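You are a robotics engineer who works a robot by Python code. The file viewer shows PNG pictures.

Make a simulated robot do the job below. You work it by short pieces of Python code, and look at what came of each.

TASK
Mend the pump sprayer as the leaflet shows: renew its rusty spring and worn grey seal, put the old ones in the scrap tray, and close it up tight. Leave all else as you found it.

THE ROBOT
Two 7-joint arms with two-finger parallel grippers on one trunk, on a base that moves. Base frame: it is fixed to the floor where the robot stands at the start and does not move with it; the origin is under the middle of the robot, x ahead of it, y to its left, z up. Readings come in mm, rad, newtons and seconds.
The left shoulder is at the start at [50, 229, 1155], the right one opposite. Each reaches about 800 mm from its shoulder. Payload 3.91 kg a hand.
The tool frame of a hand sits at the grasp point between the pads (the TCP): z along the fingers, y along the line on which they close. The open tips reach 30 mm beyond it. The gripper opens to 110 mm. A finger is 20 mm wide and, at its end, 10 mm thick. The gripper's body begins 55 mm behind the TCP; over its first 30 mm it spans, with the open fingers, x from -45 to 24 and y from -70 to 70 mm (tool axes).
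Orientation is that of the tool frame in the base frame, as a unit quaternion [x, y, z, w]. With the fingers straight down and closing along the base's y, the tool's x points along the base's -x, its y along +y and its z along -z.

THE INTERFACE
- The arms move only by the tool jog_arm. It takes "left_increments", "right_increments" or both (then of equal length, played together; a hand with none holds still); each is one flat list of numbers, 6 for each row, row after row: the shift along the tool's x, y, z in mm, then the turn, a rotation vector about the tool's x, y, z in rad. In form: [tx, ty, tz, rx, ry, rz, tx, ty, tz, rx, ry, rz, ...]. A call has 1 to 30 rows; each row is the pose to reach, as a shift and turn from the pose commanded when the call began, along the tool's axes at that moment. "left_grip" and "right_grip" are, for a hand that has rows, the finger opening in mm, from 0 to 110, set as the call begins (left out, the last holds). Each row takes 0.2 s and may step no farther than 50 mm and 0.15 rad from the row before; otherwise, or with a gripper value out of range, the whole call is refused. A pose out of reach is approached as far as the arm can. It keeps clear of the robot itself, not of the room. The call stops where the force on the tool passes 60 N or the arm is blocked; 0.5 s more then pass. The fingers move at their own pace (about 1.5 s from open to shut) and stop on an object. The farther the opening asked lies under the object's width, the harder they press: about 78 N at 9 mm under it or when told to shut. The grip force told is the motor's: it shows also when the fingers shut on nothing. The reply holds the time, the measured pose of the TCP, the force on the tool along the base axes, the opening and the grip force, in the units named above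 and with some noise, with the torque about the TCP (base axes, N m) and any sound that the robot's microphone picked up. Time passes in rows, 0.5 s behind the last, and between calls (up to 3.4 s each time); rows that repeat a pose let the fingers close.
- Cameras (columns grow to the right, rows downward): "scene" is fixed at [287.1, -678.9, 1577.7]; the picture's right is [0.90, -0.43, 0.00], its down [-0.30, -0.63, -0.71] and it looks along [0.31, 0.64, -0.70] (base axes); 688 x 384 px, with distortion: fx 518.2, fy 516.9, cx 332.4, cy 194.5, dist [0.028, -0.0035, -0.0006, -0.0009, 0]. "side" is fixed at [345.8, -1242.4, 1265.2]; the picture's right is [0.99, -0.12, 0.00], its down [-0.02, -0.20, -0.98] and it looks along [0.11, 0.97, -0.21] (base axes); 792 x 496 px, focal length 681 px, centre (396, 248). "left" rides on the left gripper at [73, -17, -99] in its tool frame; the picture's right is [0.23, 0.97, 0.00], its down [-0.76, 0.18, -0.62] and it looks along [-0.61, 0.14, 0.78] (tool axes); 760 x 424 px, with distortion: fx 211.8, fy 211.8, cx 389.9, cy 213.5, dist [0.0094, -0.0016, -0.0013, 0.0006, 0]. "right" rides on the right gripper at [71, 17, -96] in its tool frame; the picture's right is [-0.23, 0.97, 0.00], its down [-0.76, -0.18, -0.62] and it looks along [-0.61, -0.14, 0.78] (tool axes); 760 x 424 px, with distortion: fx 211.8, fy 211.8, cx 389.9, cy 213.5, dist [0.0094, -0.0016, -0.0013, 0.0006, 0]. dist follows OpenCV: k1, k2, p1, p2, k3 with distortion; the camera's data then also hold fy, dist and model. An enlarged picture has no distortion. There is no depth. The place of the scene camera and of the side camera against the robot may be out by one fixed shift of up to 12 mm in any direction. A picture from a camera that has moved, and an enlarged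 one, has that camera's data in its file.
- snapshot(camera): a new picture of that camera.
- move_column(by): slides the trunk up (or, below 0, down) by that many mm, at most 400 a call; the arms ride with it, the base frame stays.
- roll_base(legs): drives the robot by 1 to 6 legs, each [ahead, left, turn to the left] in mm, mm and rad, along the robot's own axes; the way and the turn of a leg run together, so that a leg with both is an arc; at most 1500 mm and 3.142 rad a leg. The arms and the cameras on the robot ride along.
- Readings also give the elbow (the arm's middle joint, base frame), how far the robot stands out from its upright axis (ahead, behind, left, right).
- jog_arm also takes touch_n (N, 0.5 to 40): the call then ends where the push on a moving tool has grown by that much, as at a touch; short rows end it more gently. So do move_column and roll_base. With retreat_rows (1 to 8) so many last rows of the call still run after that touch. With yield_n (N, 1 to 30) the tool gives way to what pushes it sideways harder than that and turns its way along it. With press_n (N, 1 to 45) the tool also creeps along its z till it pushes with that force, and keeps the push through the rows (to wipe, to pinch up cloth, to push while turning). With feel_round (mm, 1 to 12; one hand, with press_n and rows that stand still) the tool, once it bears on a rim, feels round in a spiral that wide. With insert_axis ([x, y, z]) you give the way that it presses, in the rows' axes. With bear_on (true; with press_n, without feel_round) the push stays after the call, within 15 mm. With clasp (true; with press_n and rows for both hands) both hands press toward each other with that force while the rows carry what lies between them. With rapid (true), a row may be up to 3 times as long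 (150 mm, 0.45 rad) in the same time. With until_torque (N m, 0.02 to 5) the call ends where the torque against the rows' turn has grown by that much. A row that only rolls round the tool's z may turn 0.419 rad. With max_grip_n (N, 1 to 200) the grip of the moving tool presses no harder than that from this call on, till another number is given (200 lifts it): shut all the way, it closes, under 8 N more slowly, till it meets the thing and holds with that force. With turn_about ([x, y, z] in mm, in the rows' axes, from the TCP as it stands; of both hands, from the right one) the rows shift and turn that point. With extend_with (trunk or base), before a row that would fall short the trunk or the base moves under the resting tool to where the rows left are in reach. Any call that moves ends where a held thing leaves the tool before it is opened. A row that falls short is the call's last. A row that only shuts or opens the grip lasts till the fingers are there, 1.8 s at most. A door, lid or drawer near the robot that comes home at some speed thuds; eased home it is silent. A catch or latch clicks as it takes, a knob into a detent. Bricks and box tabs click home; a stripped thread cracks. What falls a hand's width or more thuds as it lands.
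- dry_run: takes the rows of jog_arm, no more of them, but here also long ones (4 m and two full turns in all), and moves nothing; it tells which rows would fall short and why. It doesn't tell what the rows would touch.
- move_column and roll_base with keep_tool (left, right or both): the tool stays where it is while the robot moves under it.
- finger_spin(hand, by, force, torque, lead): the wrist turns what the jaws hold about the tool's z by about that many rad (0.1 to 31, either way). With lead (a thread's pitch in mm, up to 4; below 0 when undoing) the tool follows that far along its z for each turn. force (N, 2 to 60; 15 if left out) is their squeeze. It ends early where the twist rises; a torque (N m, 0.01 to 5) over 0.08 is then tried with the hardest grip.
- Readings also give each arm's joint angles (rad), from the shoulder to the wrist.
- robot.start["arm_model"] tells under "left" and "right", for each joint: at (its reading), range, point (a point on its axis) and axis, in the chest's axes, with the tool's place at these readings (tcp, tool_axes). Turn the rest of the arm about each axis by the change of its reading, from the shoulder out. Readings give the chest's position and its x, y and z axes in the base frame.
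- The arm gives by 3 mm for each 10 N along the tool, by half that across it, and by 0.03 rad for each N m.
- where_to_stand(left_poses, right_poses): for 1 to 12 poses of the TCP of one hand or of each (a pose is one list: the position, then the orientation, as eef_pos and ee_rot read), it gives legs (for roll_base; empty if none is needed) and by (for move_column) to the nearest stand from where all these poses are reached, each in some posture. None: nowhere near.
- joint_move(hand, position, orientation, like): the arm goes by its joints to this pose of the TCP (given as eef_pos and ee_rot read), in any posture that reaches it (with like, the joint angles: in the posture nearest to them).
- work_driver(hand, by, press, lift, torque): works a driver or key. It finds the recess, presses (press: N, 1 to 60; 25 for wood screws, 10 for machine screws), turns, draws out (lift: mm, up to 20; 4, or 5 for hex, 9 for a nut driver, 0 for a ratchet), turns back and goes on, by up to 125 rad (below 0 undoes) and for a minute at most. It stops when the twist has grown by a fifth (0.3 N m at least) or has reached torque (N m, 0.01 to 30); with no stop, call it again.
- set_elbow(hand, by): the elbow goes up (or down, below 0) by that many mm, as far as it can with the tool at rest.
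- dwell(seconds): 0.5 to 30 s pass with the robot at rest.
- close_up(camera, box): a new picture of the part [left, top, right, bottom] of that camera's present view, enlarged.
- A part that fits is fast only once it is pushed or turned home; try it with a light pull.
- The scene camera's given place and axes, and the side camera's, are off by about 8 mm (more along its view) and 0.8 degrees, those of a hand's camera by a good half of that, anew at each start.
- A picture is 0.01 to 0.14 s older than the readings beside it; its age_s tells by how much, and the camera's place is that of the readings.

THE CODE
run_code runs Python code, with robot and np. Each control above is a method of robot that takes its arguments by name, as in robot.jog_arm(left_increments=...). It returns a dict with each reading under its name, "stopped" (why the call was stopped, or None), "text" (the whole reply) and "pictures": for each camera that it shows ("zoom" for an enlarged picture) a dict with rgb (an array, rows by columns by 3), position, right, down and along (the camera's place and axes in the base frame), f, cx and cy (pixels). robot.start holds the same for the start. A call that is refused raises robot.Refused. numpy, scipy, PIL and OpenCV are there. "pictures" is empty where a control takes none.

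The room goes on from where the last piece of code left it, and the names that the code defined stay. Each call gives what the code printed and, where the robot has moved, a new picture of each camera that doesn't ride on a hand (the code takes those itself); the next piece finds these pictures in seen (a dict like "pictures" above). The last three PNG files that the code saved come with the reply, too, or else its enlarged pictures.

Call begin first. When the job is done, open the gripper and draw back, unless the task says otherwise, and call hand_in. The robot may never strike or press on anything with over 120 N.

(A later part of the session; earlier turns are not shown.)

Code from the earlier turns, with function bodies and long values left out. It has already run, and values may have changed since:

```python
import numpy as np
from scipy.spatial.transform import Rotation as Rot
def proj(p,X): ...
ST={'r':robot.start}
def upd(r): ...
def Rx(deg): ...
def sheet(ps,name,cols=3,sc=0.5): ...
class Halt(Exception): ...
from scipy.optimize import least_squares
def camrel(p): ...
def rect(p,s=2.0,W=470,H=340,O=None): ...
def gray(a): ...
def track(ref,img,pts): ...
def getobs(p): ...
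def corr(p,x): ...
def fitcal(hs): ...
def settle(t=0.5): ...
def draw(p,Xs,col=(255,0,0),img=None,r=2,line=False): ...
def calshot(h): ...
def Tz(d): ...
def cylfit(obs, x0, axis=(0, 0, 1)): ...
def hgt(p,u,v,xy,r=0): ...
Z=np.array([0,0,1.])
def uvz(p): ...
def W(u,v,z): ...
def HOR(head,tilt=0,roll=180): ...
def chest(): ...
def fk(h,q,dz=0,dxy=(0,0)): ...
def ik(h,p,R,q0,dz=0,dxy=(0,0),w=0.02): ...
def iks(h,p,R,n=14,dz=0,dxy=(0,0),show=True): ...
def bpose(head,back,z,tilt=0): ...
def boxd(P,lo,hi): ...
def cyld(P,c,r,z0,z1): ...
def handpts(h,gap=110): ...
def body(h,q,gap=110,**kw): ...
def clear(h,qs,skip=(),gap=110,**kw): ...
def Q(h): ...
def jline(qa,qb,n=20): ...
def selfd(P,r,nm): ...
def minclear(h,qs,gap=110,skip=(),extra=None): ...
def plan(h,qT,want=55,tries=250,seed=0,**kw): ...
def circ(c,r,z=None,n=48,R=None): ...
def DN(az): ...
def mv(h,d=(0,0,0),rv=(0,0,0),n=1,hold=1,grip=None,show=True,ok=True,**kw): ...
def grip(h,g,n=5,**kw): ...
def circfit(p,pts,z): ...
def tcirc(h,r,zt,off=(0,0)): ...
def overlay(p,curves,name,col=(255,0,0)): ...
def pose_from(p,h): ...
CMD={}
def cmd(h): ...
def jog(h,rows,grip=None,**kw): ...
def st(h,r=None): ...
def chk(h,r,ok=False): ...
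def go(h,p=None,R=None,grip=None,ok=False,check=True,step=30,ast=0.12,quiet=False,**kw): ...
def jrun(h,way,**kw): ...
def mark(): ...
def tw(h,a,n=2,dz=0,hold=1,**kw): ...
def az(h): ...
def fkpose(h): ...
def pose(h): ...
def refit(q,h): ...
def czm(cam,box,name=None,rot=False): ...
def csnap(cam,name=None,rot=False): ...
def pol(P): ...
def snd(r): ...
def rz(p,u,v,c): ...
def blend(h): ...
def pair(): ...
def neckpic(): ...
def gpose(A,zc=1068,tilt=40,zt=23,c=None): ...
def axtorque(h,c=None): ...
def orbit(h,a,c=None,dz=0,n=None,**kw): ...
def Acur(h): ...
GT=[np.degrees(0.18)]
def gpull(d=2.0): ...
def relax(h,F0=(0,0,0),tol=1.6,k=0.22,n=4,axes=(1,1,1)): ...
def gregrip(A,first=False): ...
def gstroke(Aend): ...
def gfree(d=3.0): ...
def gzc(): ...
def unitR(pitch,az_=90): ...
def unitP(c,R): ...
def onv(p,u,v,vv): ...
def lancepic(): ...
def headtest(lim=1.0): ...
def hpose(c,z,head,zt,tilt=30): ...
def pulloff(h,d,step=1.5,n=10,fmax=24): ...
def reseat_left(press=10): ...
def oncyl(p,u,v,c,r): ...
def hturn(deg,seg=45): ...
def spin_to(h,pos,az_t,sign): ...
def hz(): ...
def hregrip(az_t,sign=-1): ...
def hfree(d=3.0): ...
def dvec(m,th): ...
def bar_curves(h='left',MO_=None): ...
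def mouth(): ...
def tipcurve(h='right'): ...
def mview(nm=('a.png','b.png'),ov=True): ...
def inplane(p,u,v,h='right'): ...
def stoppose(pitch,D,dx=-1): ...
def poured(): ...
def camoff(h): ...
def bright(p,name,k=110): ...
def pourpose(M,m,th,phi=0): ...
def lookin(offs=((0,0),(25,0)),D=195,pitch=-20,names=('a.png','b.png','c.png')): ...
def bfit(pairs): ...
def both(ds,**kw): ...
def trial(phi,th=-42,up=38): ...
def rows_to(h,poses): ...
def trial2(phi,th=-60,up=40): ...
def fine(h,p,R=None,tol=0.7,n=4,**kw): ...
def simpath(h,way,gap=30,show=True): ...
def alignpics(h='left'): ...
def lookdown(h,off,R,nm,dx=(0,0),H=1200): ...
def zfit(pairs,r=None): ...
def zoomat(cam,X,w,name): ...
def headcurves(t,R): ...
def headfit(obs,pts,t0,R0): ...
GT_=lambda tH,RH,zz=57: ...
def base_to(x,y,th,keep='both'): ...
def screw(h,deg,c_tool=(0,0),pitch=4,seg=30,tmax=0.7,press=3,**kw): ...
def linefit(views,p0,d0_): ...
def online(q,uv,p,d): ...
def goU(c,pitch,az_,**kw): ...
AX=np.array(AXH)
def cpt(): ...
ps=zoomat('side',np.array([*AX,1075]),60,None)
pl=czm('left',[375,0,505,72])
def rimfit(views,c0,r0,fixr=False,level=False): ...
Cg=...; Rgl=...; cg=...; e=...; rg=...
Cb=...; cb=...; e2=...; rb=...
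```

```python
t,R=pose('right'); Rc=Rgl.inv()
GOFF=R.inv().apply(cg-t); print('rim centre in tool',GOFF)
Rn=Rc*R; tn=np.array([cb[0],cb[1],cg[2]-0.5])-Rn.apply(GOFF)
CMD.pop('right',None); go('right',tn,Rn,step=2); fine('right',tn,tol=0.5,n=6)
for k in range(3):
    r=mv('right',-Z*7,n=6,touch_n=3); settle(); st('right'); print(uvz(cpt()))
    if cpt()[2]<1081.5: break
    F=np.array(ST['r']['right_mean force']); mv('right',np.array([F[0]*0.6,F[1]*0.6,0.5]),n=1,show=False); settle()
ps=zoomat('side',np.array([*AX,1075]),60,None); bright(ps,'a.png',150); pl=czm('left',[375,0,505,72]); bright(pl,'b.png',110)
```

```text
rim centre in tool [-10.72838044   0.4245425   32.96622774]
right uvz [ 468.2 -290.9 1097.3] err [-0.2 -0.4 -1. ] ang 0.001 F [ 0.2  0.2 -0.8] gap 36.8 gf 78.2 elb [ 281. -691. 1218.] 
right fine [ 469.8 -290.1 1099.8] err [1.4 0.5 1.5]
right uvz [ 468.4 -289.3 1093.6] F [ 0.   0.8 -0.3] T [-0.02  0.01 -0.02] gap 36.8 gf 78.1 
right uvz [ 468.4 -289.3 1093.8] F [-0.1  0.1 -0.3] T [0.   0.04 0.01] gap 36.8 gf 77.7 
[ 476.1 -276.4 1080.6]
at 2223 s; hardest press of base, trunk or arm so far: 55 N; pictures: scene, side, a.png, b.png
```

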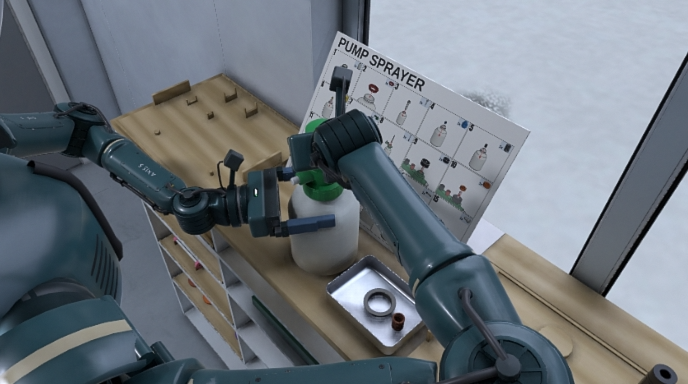

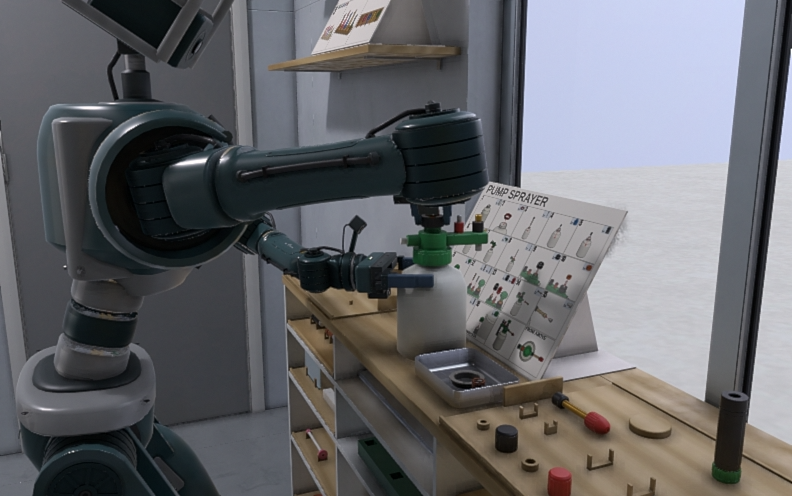

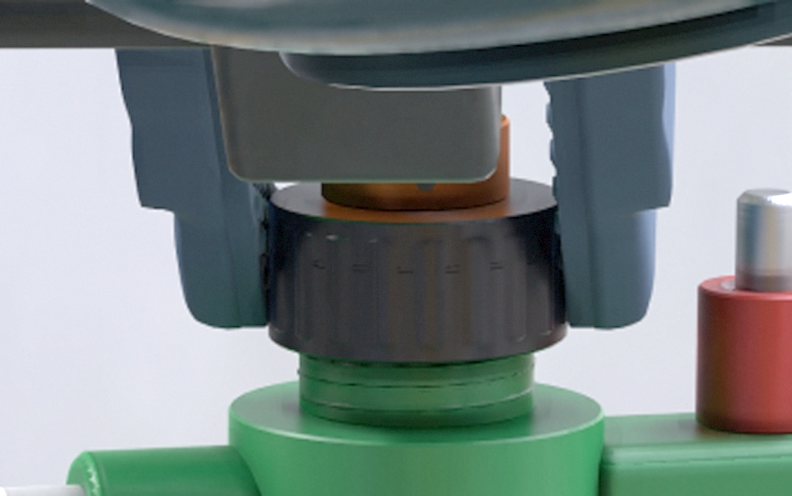

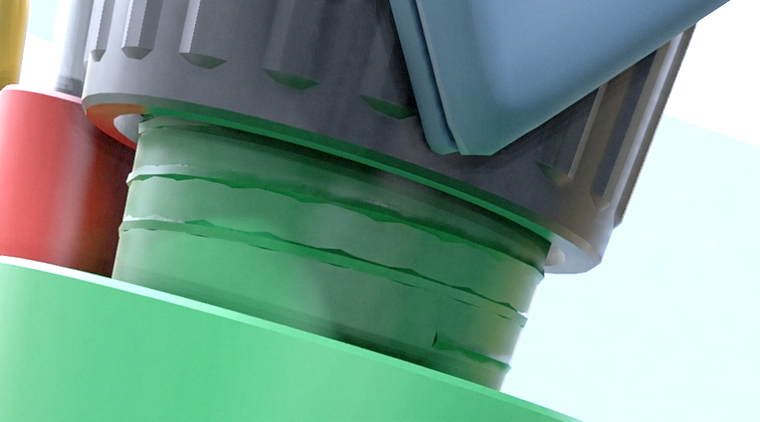

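```python
settle(); st('right'); st('left'); print(Acur('right'), uvz(cpt()))
Xg=np.array([*AX,1065])
zoomat('side',Xg,70,'a.png'); zoomat('scene',Xg,90,'b.png'); p=csnap('right'); 
```

```text
right uvz [ 468.5 -289.3 1093.8] F [-0.4  0.4 -1. ] T [ 0.    0.   -0.01] gap 36.8 gf 78.0 
left uvz [ 462.1 -265.3  984.5] F [-1.   0.1  3.9] T [0.01 0.05 0.02] gap 104.8 gf 67.0 
239.14868497431328 [ 476.2 -276.4 1080.6]
at 2223 s; hardest press of base, trunk or arm so far: 55 N; pictures: scene, side, a.png, b.png
```

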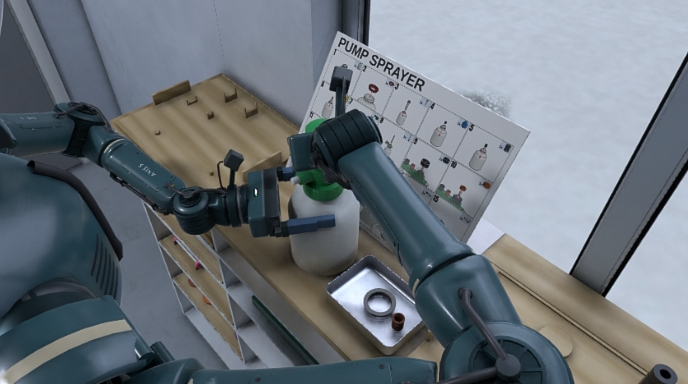

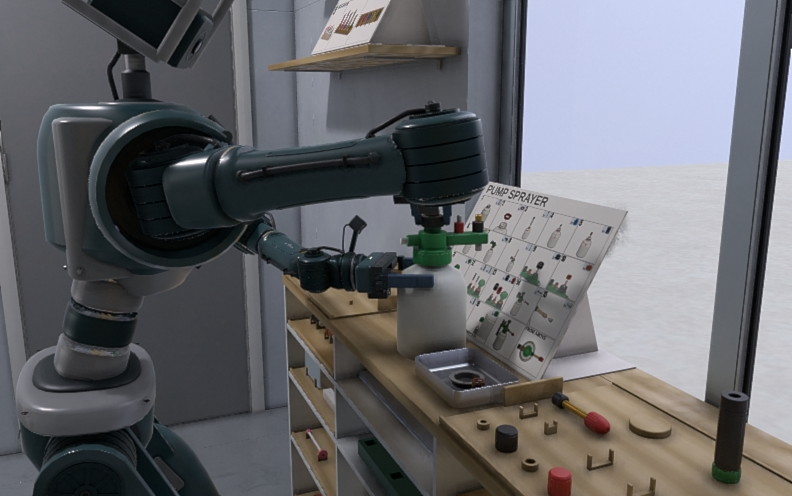

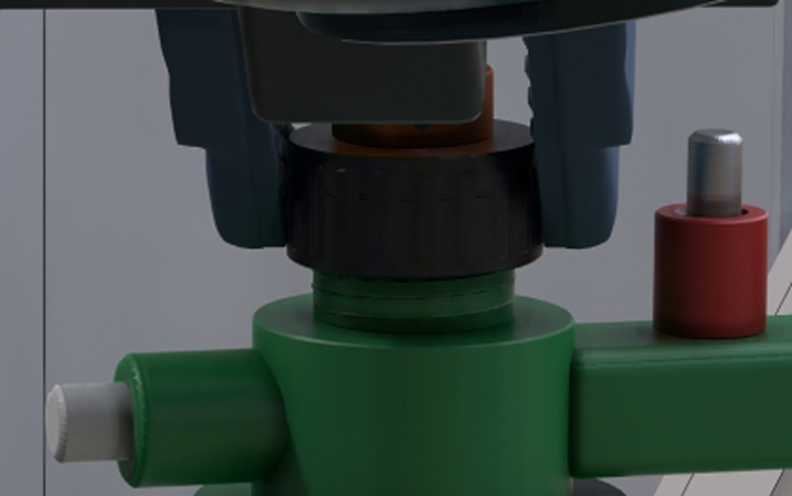

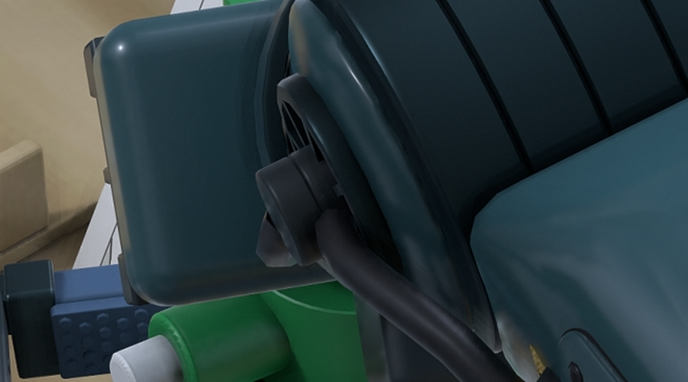

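```python
for k in range(5):
    mv('right',-Z*1.0,n=1,show=False); settle(); st('right'); print(uvz(cpt()))
    if ST['r']['right_mean force'][2]>2.0: break
print(Q('right'))
zoomat('side',Xg,70,'a.png')
```

```text
right uvz [ 469.1 -290.6 1092.2] F [ 0.6 -1.   0.4] T [0.05 0.14 0.  ] gap 36.8 gf 78.3 
[ 476.7 -277.7 1078.9]
right uvz [ 469.3 -290.5 1092.1] F [-0.2 -1.6  3.9] T [-0.    0.3  -0.02] gap 36.8 gf 78.4 
[ 476.9 -277.6 1078.9]
[ 1.77   0.778 -1.646  2.026 -1.648  0.747  0.295]
at 2226 s; hardest press of base, trunk or arm so far: 55 N; pictures: scene, side, a.png
```

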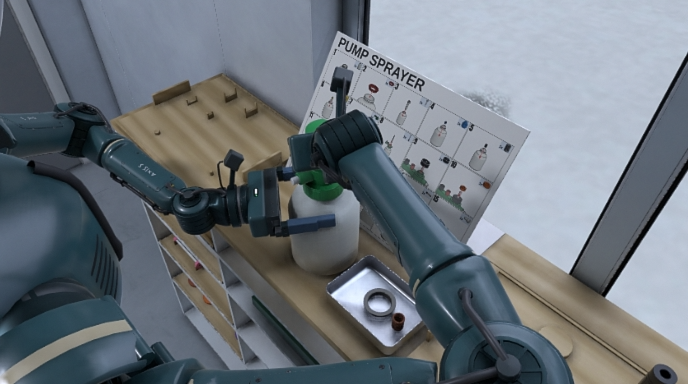

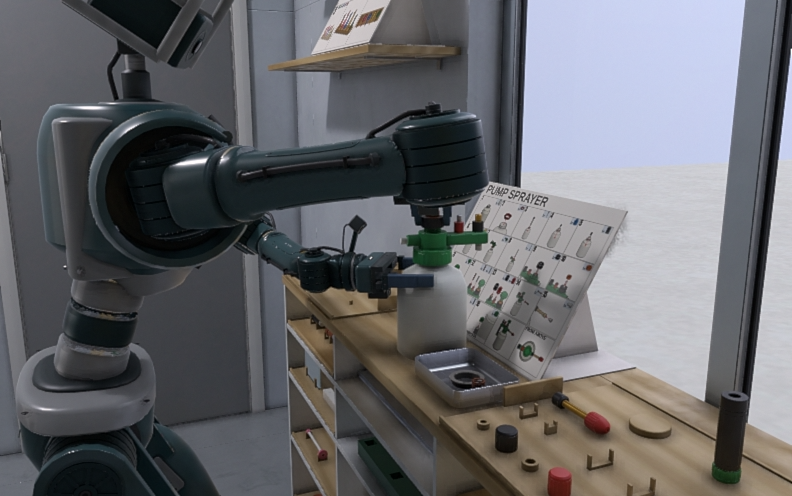

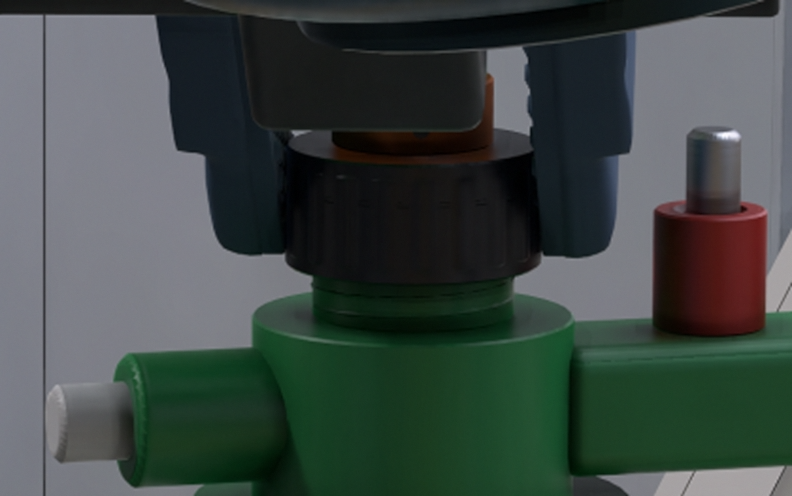

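```python
AX=cpt()[:2].copy()*0.5+AX*0.5
GT0=list(GT); 
gstroke(217); st('right'); gstroke(195); st('right'); st('left'); print(Q('right'))
zoomat('side',Xg,70,'a.png')
```

```text
turned 1100 T 0.03 F [-0.2 -1.3  4.6] z 1092.2
right uvz [ 464.3 -286.  1092.2] F [-0.2 -1.3  4.6] T [0.14 0.31 0.02] gap 36.8 gf 78.0 
  turned 1078 T 0.05 F [-0.7 -0.8  3.8] z 1091.1
right uvz [ 461.7 -279.9 1091.1] F [-0.7 -0.8  3.8] T [0.41 0.13 0.04] gap 36.8 gf 78.4 
left uvz [ 463.  -265.9  985.6] F [1.6 0.4 2.9] T [-0.07 -0.01 -0.02] gap 104.9 gf 65.6 
[ 1.824  0.504 -1.662  2.154 -2.22   1.353  1.489]
at 2229 s; hardest press of base, trunk or arm so far: 55 N; pictures: scene, side, a.png
```

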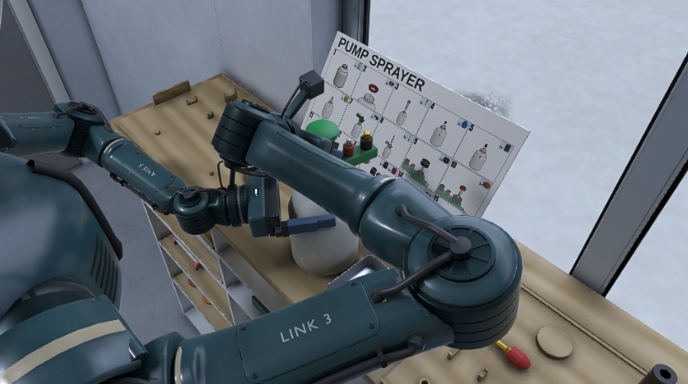

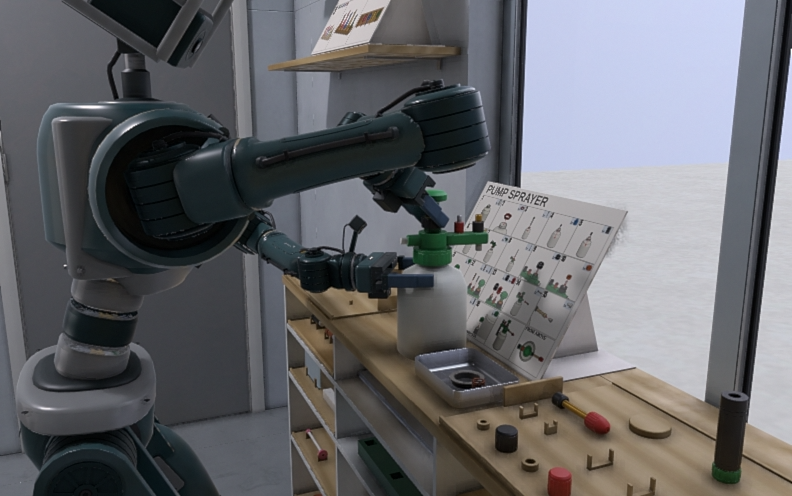

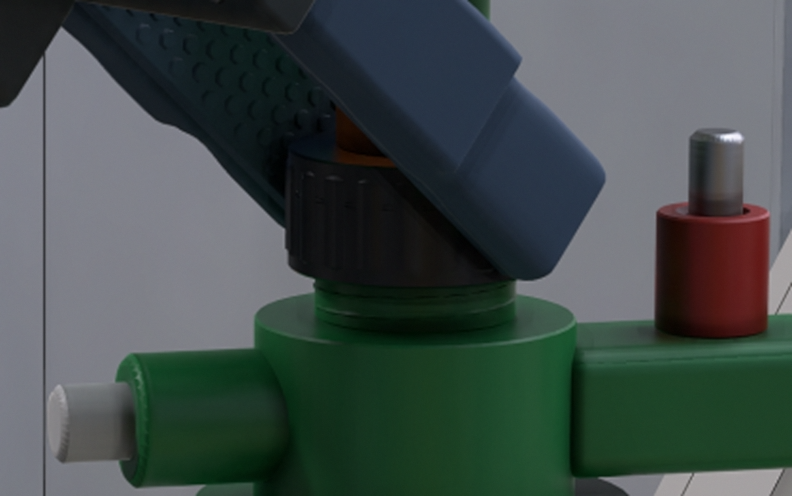

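```python
print(gzc(), uvz(cpt()))
for k in range(2):
    gregrip(238); mv('right',-Z*0.8,n=1,show=False); settle(); gstroke(193)
print(gfree(2.0)); st('right'); st('left')
zoomat('side',Xg,70,'a.png')
```

```text
1079.632133282694 [ 476.2 -275.9 1077.9]
right uvz [ 461.7 -280.1 1091.2] F [0.1 0.1 0.1] T [-0.02 -0.   -0.02] gap 44.9 gf 0.1 
grip at [ 477.6 -277.9 1080.1] F [-0.2  0.2 -0.2] gap 36.3 35.6
  turned 1033 T 0.02 F [-0.1 -1.8  6.7] z 1092.8
right uvz [ 462.3 -278.6 1093.5] F [ 0.1 -0.2  0.1] T [-0.01 -0.02  0.03] gap 45.2 gf 0.0 
grip at [ 476.7 -278.3 1078.9] F [ 1.3 -0.6 -0.2] gap 36.9 38.6
  turned 988 T 0.06 F [-0.5 -2.7  5. ] z 1091.8
  pull 4.98 2.71 dz -0.4 
False
right uvz [ 460.9 -280.5 1091.4] F [ 1.3 -0.9  4.3] T [-0.02 -0.17  0.  ] gap 36.9 gf 39.0 
left uvz [ 462.3 -265.3  985. ] F [-0.3  1.1  4.1] T [-0.05  0.    0.01] gap 104.3 gf 63.7
at 2256 s; hardest press of base, trunk or arm so far: 55 N; pictures: scene, side, a.png
```

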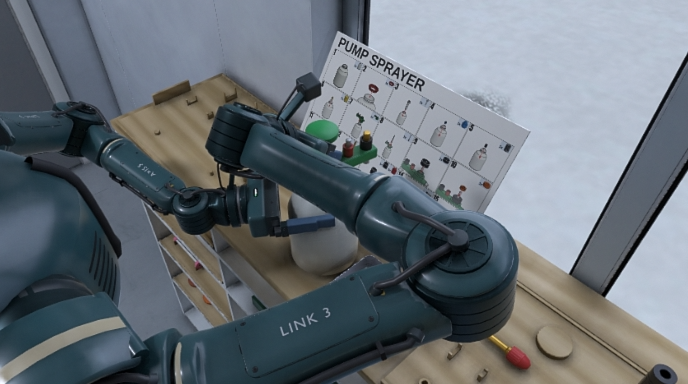

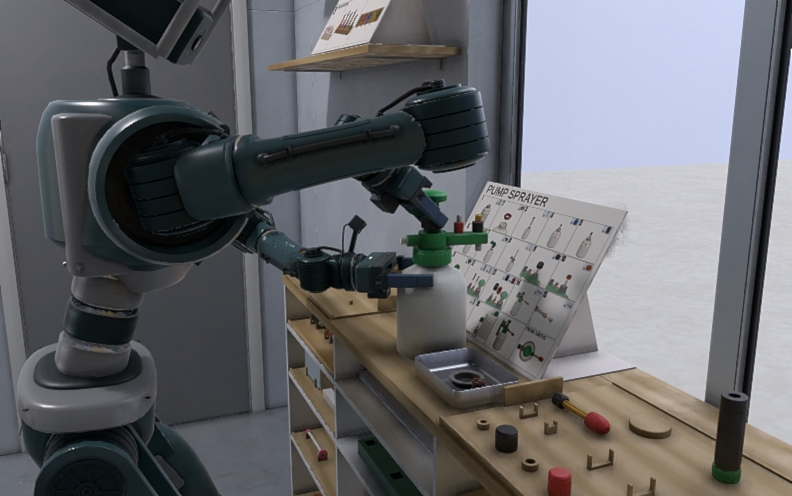

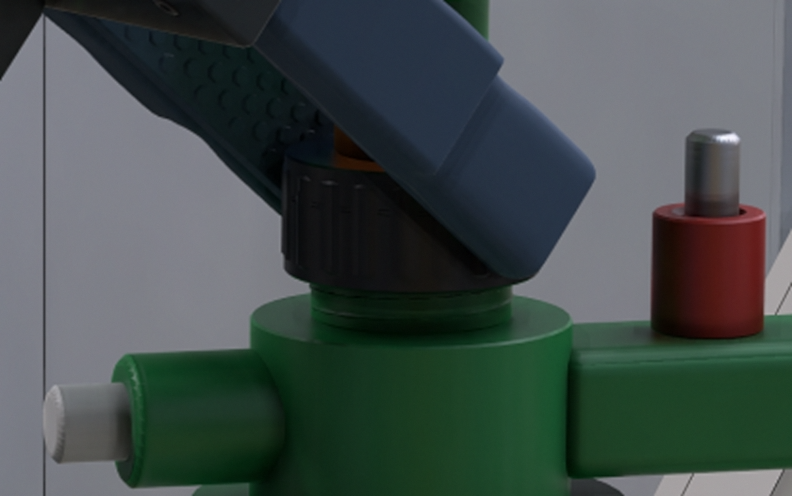

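```python
def gloop(n,A0=238,A1=193):
    for k in range(n):
        gregrip(A0); gstroke(A1)
        if abs(axtorque('right'))>0.15: print('torque up'); break
gloop(8)
st('left')
zoomat('side',Xg,70,'a.png')
```

```text
right uvz [ 461.2 -280.2 1092.6] F [ 0.4 -0.1  0.2] T [-0.02  0.03  0.01] gap 45.1 gf 0.1 
grip at [ 476.4 -277.6 1078.6] F [ 0.5 -0.3 -0.3] gap 36.4 33.3
  turned 943 T -0.03 F [ 0.6 -0.6  0.4] z 1091.3
right uvz [ 461.8 -279.9 1091.8] F [ 0.   0.1 -0.1] T [0.   0.05 0.  ] gap 45.5 gf 0.2 
grip at [ 476.  -277.8 1079.7] F [ 2.4 -1.3 -0.1] gap 37.2 38.3
  turned 898 T 0.0 F [-0.8  0.3  2.2] z 1092.1
right uvz [ 461.6 -280.1 1090.5] F [0.1 0.  0.6] T [ 0.04 -0.03 -0.03] gap 44.9 gf 0.1 
grip at [ 476.8 -278.1 1078.3] F [ 2.8 -0.8  1.4] gap 36.4 33.9
  turned 853 T 0.0 F [-0.5  0.6  0.3] z 1091.5
right uvz [ 461.8 -280.1 1091.8] F [ 0.   0.  -0.2] T [-0.02  0.01  0.03] gap 45.3 gf 0.0 
grip at [ 475.9 -277.3 1077.4] F [ 2.6 -1.4  0.2] gap 37.1 38.7
  turned 808 T 0.01 F [-1.1  0.3 -0.3] z 1089.0
right uvz [ 460.3 -280.6 1089.8] F [-0.4  0.1 -0.5] T [ 0.01 -0.04  0.02] gap 45.1 gf 0.0 
grip at [ 477.5 -276.8 1076.5] F [ 0.6 -0.1 -0. ] gap 36.2 35.1
  turned 763 T 0.01 F [-1.1  2.  -0. ] z 1090.4
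right uvz [ 462.6 -281.5 1090.6] F [-0.   0.6 -0.2] T [-0.02  0.03 -0.04] gap 45.4 gf 0.0 
grip at [ 476.8 -278.  1076.2] F [-1.3  2.1 -0. ] gap 36.7 38.5
  turned 718 T 0.02 F [-1.2  2.4  0.3] z 1088.9
right uvz [ 462.1 -281.3 1090.2] F [-0.3  0.8 -0.4] T [ 0.02 -0.04 -0.02] gap 44.9 gf 0.0 
grip at [ 477.  -276.9 1077.4] F [ 0.8 -1.2 -0.1] gap 36.4 35.9
  turned 673 T 0.02 F [ 2.5  1.8 -0.4] z 1089.5
right uvz [ 461.4 -281.3 1089.8] F [0.4 0.3 0.1] T [ 0.01  0.03 -0.02] gap 44.6 gf 0.1 
grip at [ 475.6 -277.7 1076.4] F [ 1.5 -0.2  2.6] gap 36.7 38.5
  turned 629 T 0.01 F [-1.   0.7 -0.2] z 1089.6
left uvz [ 462.2 -266.4  986.2] F [ 0.1 -0.3  6.4] T [-0.15 -0.1  -0.05] gap 103.3 gf 71.6
at 2340 s; hardest press of base, trunk or arm so far: 55 N; pictures: scene, side, a.png
```

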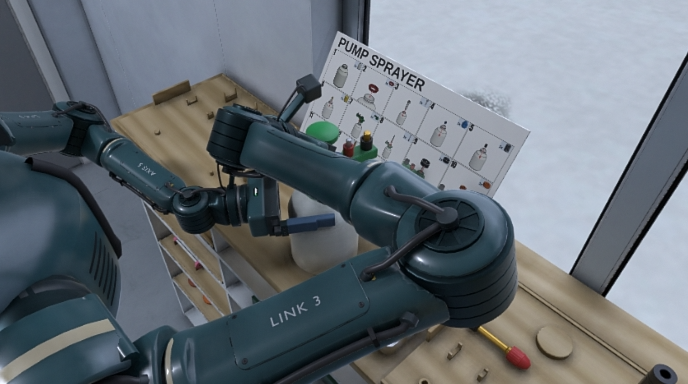

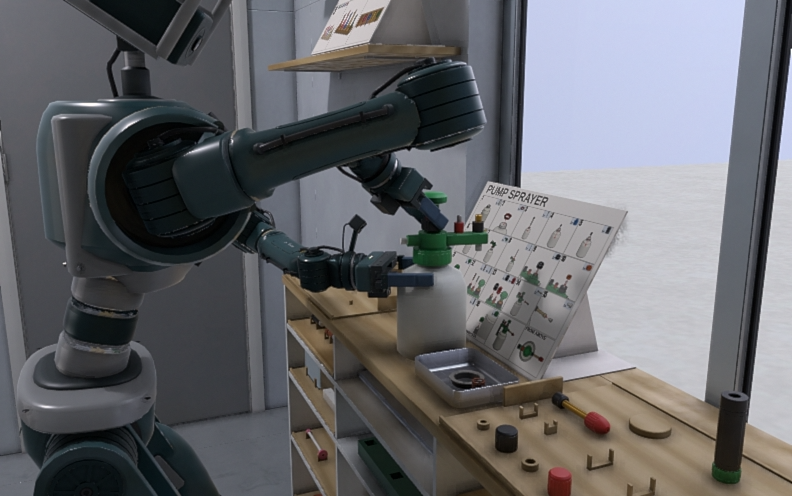

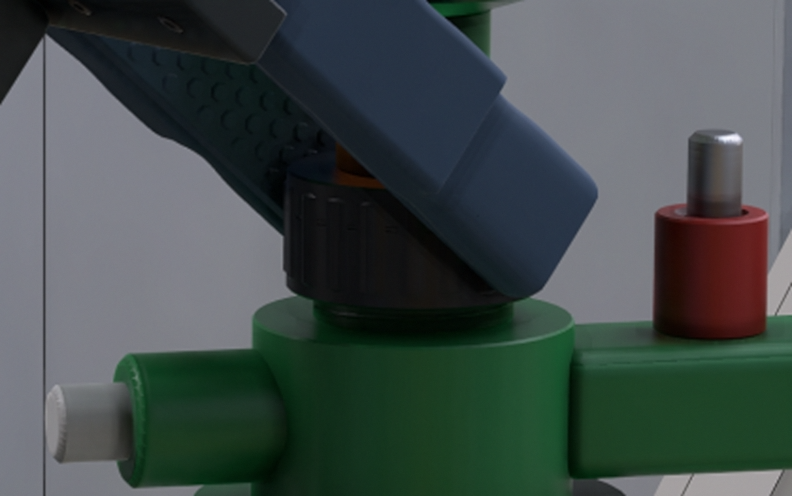

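```python
gloop(8)
st('left'); print(Q('right'))
zoomat('side',Xg,70,'a.png')
```

```text
right uvz [ 460.6 -281.3 1089.9] F [-0.2  0.1 -0.3] T [-0.01  0.    0.02] gap 44.9 gf 0.2 
grip at [ 476.  -278.2 1077.1] F [ 1.8 -0.1  0.7] gap 36.4 36.6
  turned 584 T 0.07 F [-1.8  1.8  2.8] z 1089.8
right uvz [ 462.3 -280.9 1088.4] F [-0.4  0.5  0.6] T [ 0.01 -0.06 -0.01] gap 44.5 gf 0.0 
grip at [ 475.9 -277.9 1075.5] F [ 1.9 -1.1  0. ] gap 36.8 41.8
  turned 539 T -0.03 F [-2.  -0.1  0.9] z 1088.5
right uvz [ 462.6 -280.6 1087.4] F [-0.3 -0.3  0.4] T [ 0.04 -0.01 -0.02] gap 44.8 gf 0.1 
grip at [ 476.9 -277.3 1076.1] F [-0.3  1.2  2.1] gap 36.6 36.9
  turned 494 T 0.05 F [0.4 3.  1.4] z 1087.8
right uvz [ 462. -282. 1086.] F [0.4 0.5 0.4] T [-0.03 -0.04  0.  ] gap 44.6 gf 0.1 
grip at [ 477.1 -278.1 1074.2] F [ 0.8 -0.3 -0.2] gap 36.8 40.7
  turned 448 T 0.0 F [ 1.1  2.2 -0.2] z 1087.3
right uvz [ 460.8 -281.2 1087.2] F [0.4 0.6 0.2] T [-0.01 -0.02  0.01] gap 45.0 gf 0.1 
grip at [ 475.6 -277.8 1073.2] F [ 0.2  0.  -0.3] gap 36.8 37.0
  turned 403 T -0.02 F [-2.3 -0.   1.3] z 1087.1
right uvz [ 461.4 -281.3 1086.9] F [-1.1 -0.   0.9] T [0.02 0.02 0.04] gap 44.5 gf 0.0 
grip at [ 476.5 -277.  1073.1] F [-1.   0.1  0. ] gap 36.8 40.6
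  turned 358 T 0.02 F [ 0.9 -0.8  0. ] z 1086.4
right uvz [ 461.6 -281.1 1086.4] F [ 0.4 -0.2 -0.4] T [ 0.   -0.03  0.04] gap 44.8 gf 0.1 
grip at [ 476.6 -277.6 1074.1] F [ 2.5 -0.7 -0. ] gap 36.6 36.9
  turned 313 T -0.04 F [-0.4  2.6 -0.3] z 1086.2
right uvz [ 462.9 -281.9 1087.7] F [ 0.1  0.5 -0.4] T [ 0.03 -0.01  0.  ] gap 44.4 gf 0.0 
grip at [ 476.7 -278.3 1074.2] F [-2.7 -0.3  0.2] gap 37.0 38.3
  turned 268 T -0.01 F [-0.5  1.1  0.1] z 1086.2
left uvz [ 462.2 -266.9  987.9] F [-0.1 -0.8  8.3] T [-0.15 -0.13 -0.09] gap 102.8 gf 66.7 
[ 2.035  0.436 -1.904  2.164 -2.204  1.225  1.719]
at 2422 s; hardest press of base, trunk or arm so far: 55 N; pictures: scene, side, a.png
```

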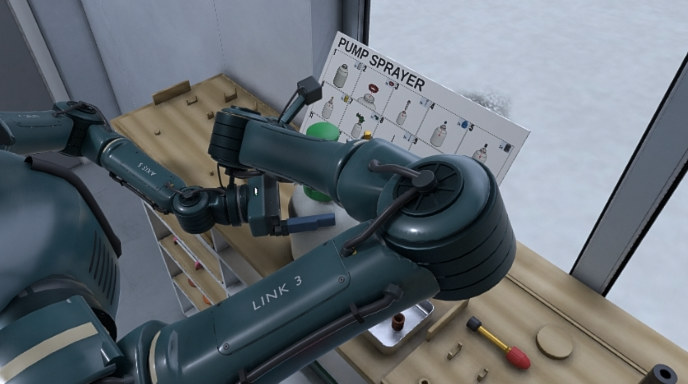

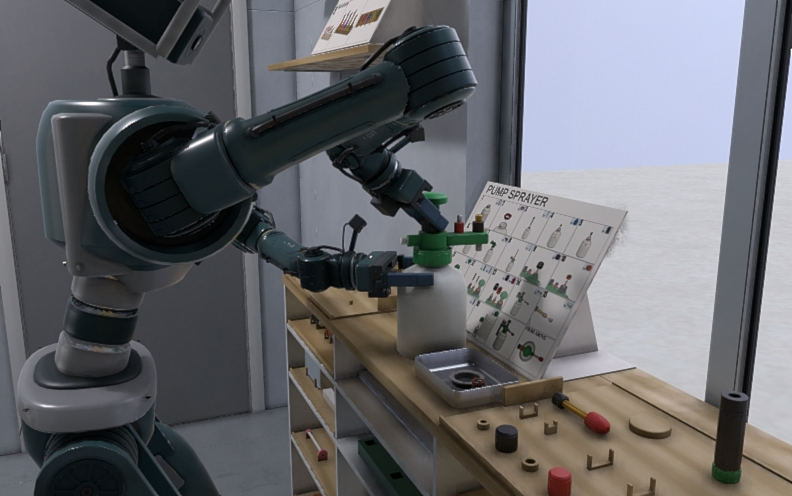

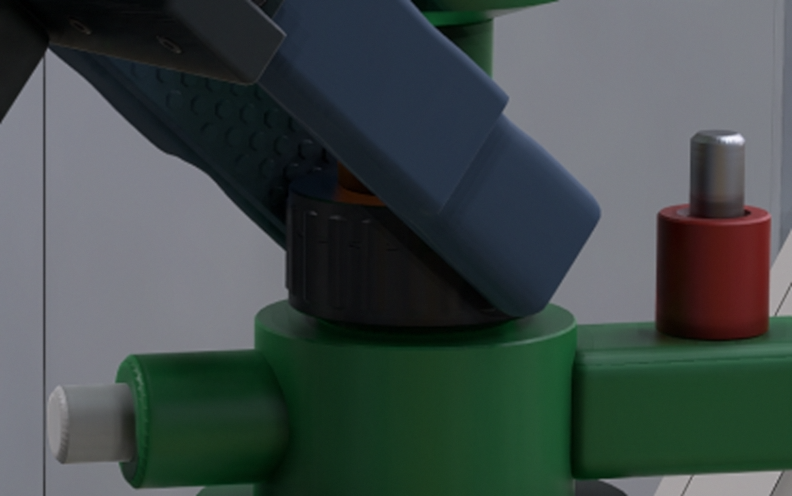

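```python
r=upd(robot.set_elbow(hand='right',by=-60)); print(r['text'][:200]); settle(); st('right')
def gfine(n,A0=238,A1=193,step=11.25,tmax=0.12):
    for k in range(n):
        gregrip(A0); A=Acur('right')
        while A>A1+3:
            A=max(A-step,A1); gstroke(A)
            if abs(axtorque('right'))>tmax: print('torque up'); return True
    return False
gfine(3,step=15)
zoomat('side',Xg,70,'a.png')
```

```text
t: 2422.5
left_eef_pos: [518.3, -125.6, 986.8]
left_ee_rot: [0.678, -0.117, 0.716, 0.12]
left_force: [0.4, -0.6, 7.0]
left_wrist_torque: [-0.14, -0.11, -0.06]
left_finger_gap: 102.8
left_gripper_force
right uvz [ 461.3 -281.3 1086.2] F [-0.5  1.  -0. ] T [-0.05  0.06  0.01] gap 37.0 gf 38.4 
right uvz [ 461.2 -281.  1086.3] F [-0.2  0.  -0.3] T [-0.03 -0.    0.03] gap 44.8 gf 0.0 
grip at [ 475.4 -278.7 1073.4] F [ 1.3 -1.3 -0.3] gap 36.3 36.2
  turned 253 T -0.0 F [-2.2 -1.1 -0.2] z 1086.5
  turned 238 T 0.03 F [-0.9  1.2  0.2] z 1086.1
  turned 223 T 0.02 F [-1.9  2.  -0.1] z 1085.5
right uvz [ 462.4 -282.3 1086. ] F [-0.6  0.7 -0.5] T [ 0.02 -0.01  0.  ] gap 44.5 gf 0.1 
grip at [ 476.7 -278.4 1073.4] F [-0.   1.4  2.5] gap 36.9 41.2
  turned 208 T 0.01 F [0.3 1.4 2.6] z 1085.3
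  turned 193 T -0.0 F [-0.9 -0.2  2.5] z 1086.1
  turned 178 T 0.06 F [0.2 0.7 2.9] z 1086.1
right uvz [ 460.3 -281.1 1085.2] F [-0.   0.1  0.5] T [-0.    0.02 -0.03] gap 44.9 gf 0.1 
grip at [ 476.1 -278.2 1073.2] F [ 2.9 -0.9  0.2] gap 36.6 36.6
  turned 163 T -0.02 F [-0.1 -2.1 -0.2] z 1085.3
  turned 148 T 0.03 F [ 1.2 -0.1  1.6] z 1085.5
  turned 132 T 0.02 F [-1.8 -0.7 -0.2] z 1084.5
at 2459 s; hardest press of base, trunk or arm so far: 55 N; pictures: scene, side, a.png
```

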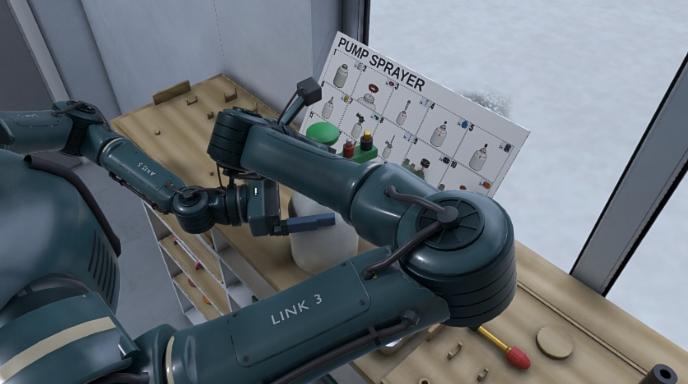

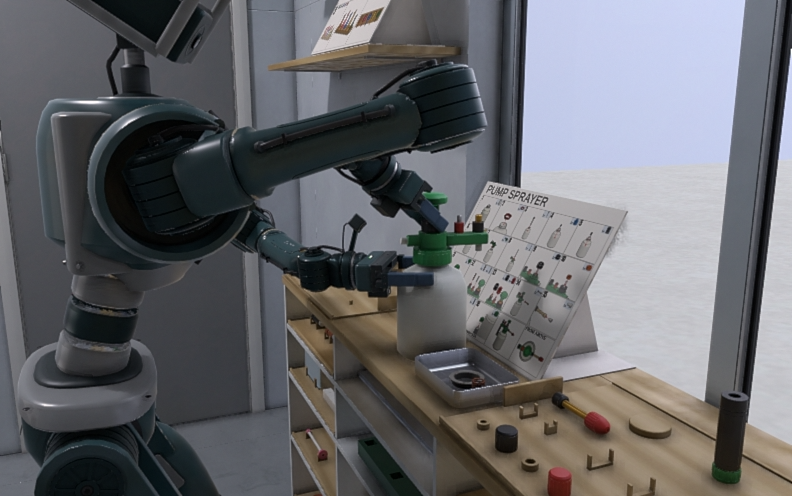

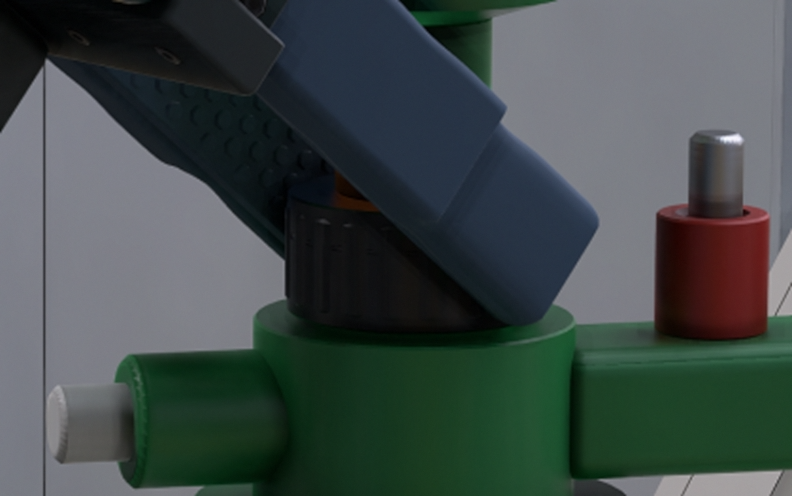

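```python
gfine(4,step=9,tmax=0.12)
zoomat('side',Xg,70,'a.png')
```

```text
right uvz [ 462.2 -281.6 1084.7] F [-0.3 -0.4 -0.4] T [0.03 0.01 0.02] gap 44.6 gf 0.1 
grip at [ 476.8 -277.4 1071.4] F [-1.1  0.6 -0.1] gap 36.5 41.5
  turned 123 T -0.01 F [-0.2  0.7  0.3] z 1084.0
  turned 114 T 0.0 F [ 0.1  0.7 -0.1] z 1083.7
  turned 105 T 0.03 F [-1.4 -1.7 -0.2] z 1083.7
  turned 97 T 0.04 F [-1.8 -1.1  1.3] z 1084.6
  turned 88 T 0.02 F [ 1.3 -0.4  2.3] z 1084.2
right uvz [ 461.7 -280.4 1083.8] F [0.4 0.2 0.4] T [-0.01  0.02  0.01] gap 44.7 gf 0.0 
grip at [ 476.5 -277.5 1071.9] F [ 2.6 -1.4 -0.2] gap 36.7 37.0
  turned 79 T -0.02 F [-1.4 -1.4  0.2] z 1084.9
  turned 69 T 0.05 F [-1.8 -1.3 -0. ] z 1083.5
  turned 60 T 0.12 F [-2.7 -1.4 -0.3] z 1085.1
  turned 51 T 0.19 F [-1.2 -0.9 -0. ] z 1083.9
torque up
at 2484 s; hardest press of base, trunk or arm so far: 55 N; pictures: scene, side, a.png
```

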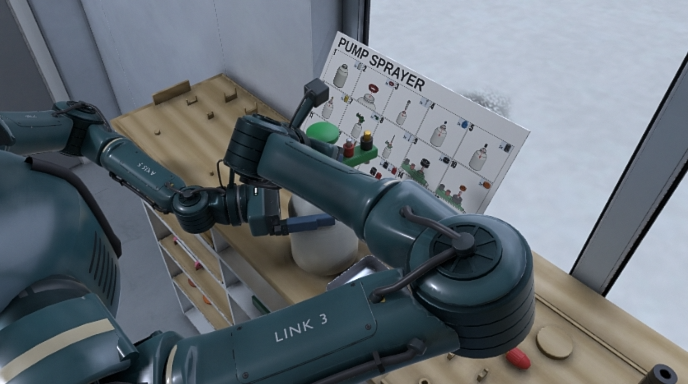

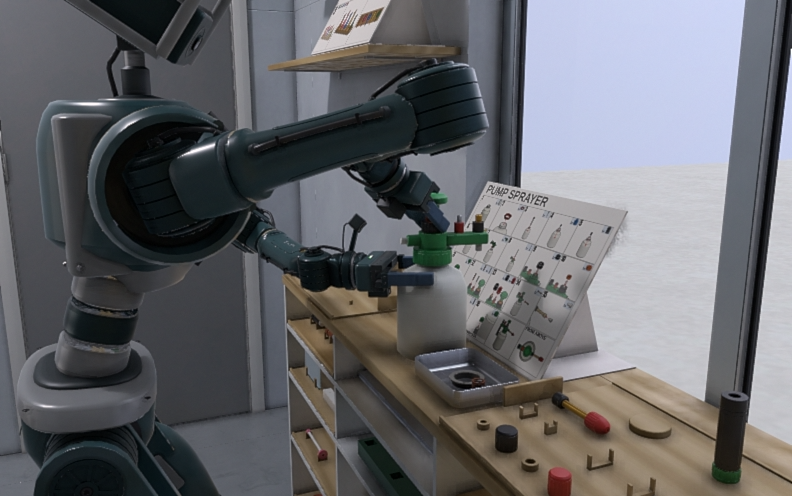

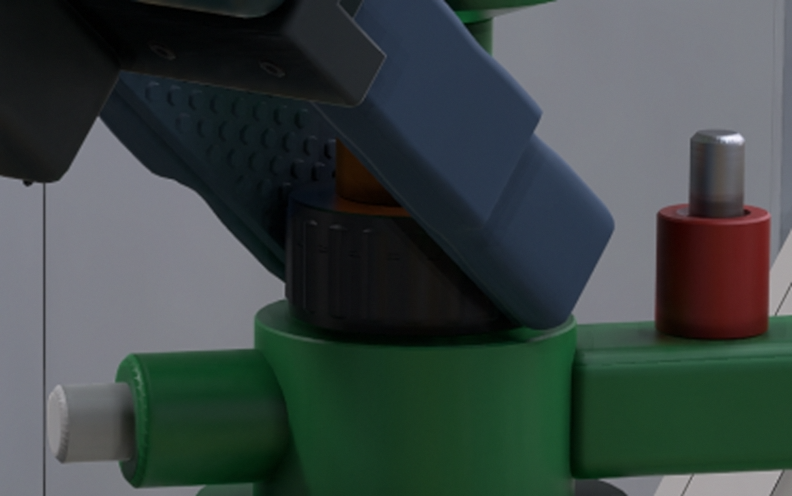

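```python
gregrip(236); A=Acur('right')
for k in range(8):
    A-=5; gstroke(A)
    if abs(axtorque('right'))>0.36: break
st('right'); st('left')
zoomat('side',Xg,70,'a.png')
```

```text
right uvz [ 464.  -282.5 1084.4] F [-0.3 -0.3 -0.7] T [-0.04 -0.04  0.01] gap 44.6 gf 0.0 
grip at [ 476.7 -277.4 1070. ] F [ 0.5 -0.8  0.2] gap 36.0 35.6
  turned 46 T 0.24 F [-0.  -2.9 -0.1] z 1082.9
  turned 40 T 0.31 F [-0.2 -2.9 -0. ] z 1082.9
  turned 35 T 0.7 F [ 0.1 -3.1 -0.3] z 1084.0
right uvz [ 464.6 -287.7 1084. ] F [ 0.1 -3.1 -0.3] T [-0.    0.02  0.66] gap 36.0 gf 35.1 
left uvz [ 461.4 -265.3  987.5] F [-0.4  3.2  8.4] T [-0.15 -0.11 -0.64] gap 102.7 gf 63.4
at 2494 s; hardest press of base, trunk or arm so far: 55 N; pictures: scene, side, a.png
```

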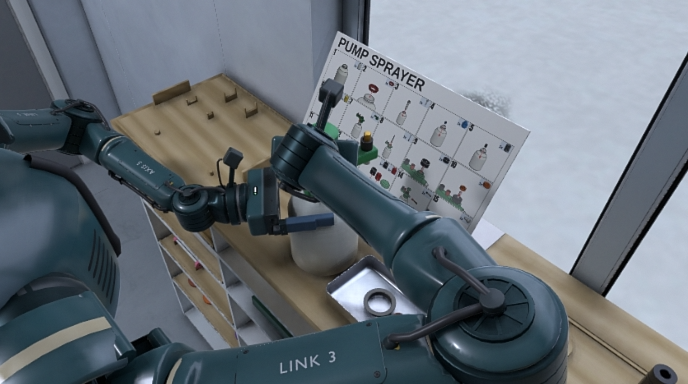

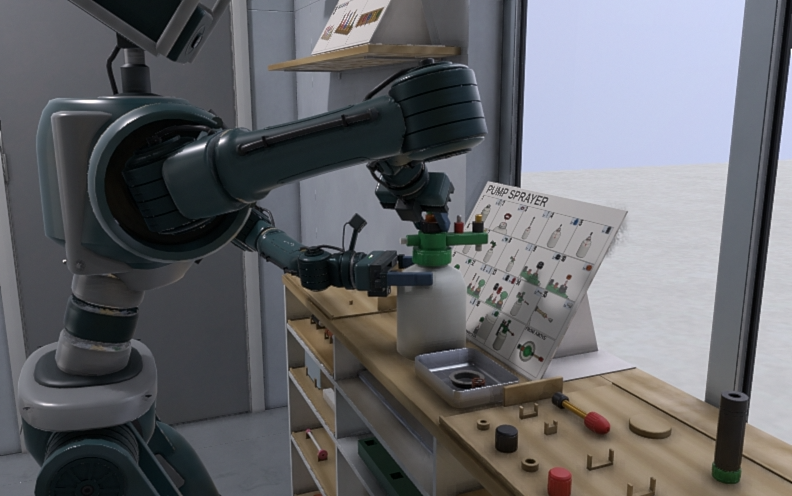

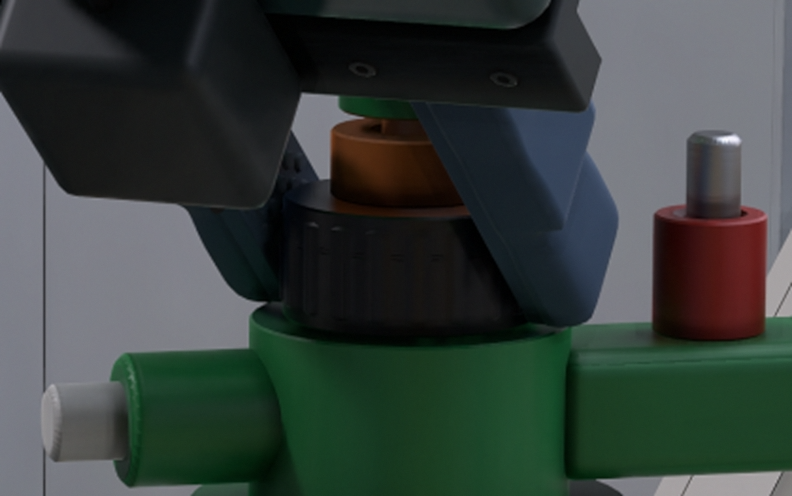

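```python
grip('right',46,n=4); CMD.pop('right',None)
t,R=pose('right'); zr=R.apply([0,0,1])
r=mv('right',-zr*50,n=5,touch_n=5); 
r=mv('right',-zr*50,n=3); settle(); st('right'); st('left')
zoomat('side',np.array([*AX,1070]),110,'a.png'); zoomat('scene',np.array([*AX,1070]),130,'b.png')
pr=czm('right',[190,0,590,224],'c.png')
```

```text
right uvz [ 465.6 -288.2 1084.4] F [ 0.1 -0.7 -0.9] T [-0.   -0.05 -0.01] gap 46.1 gf 0.0 
right uvz [ 436.6 -311.6 1116.4] F [-0.  -0.4  0.2] T [-0.02  0.01  0.02] gap 46.1 gf 0.0 
right uvz [ 407.1 -337.6 1147.8] F [ 0.4 -0.5  0.1] T [-0.01  0.01 -0.03] gap 46.1 gf 0.1 
right uvz [ 407.5 -337.7 1148. ] F [ 0.   0.2 -0.2] T [0.   0.01 0.  ] gap 46.1 gf 0.0 
left uvz [ 462.5 -266.8  987.2] F [-1.   0.5  9.1] T [-0.07 -0.08 -0.07] gap 102.8 gf 63.2
at 2500 s; hardest press of base, trunk or arm so far: 55 N; pictures: scene, side, a.png, b.png, c.png
```

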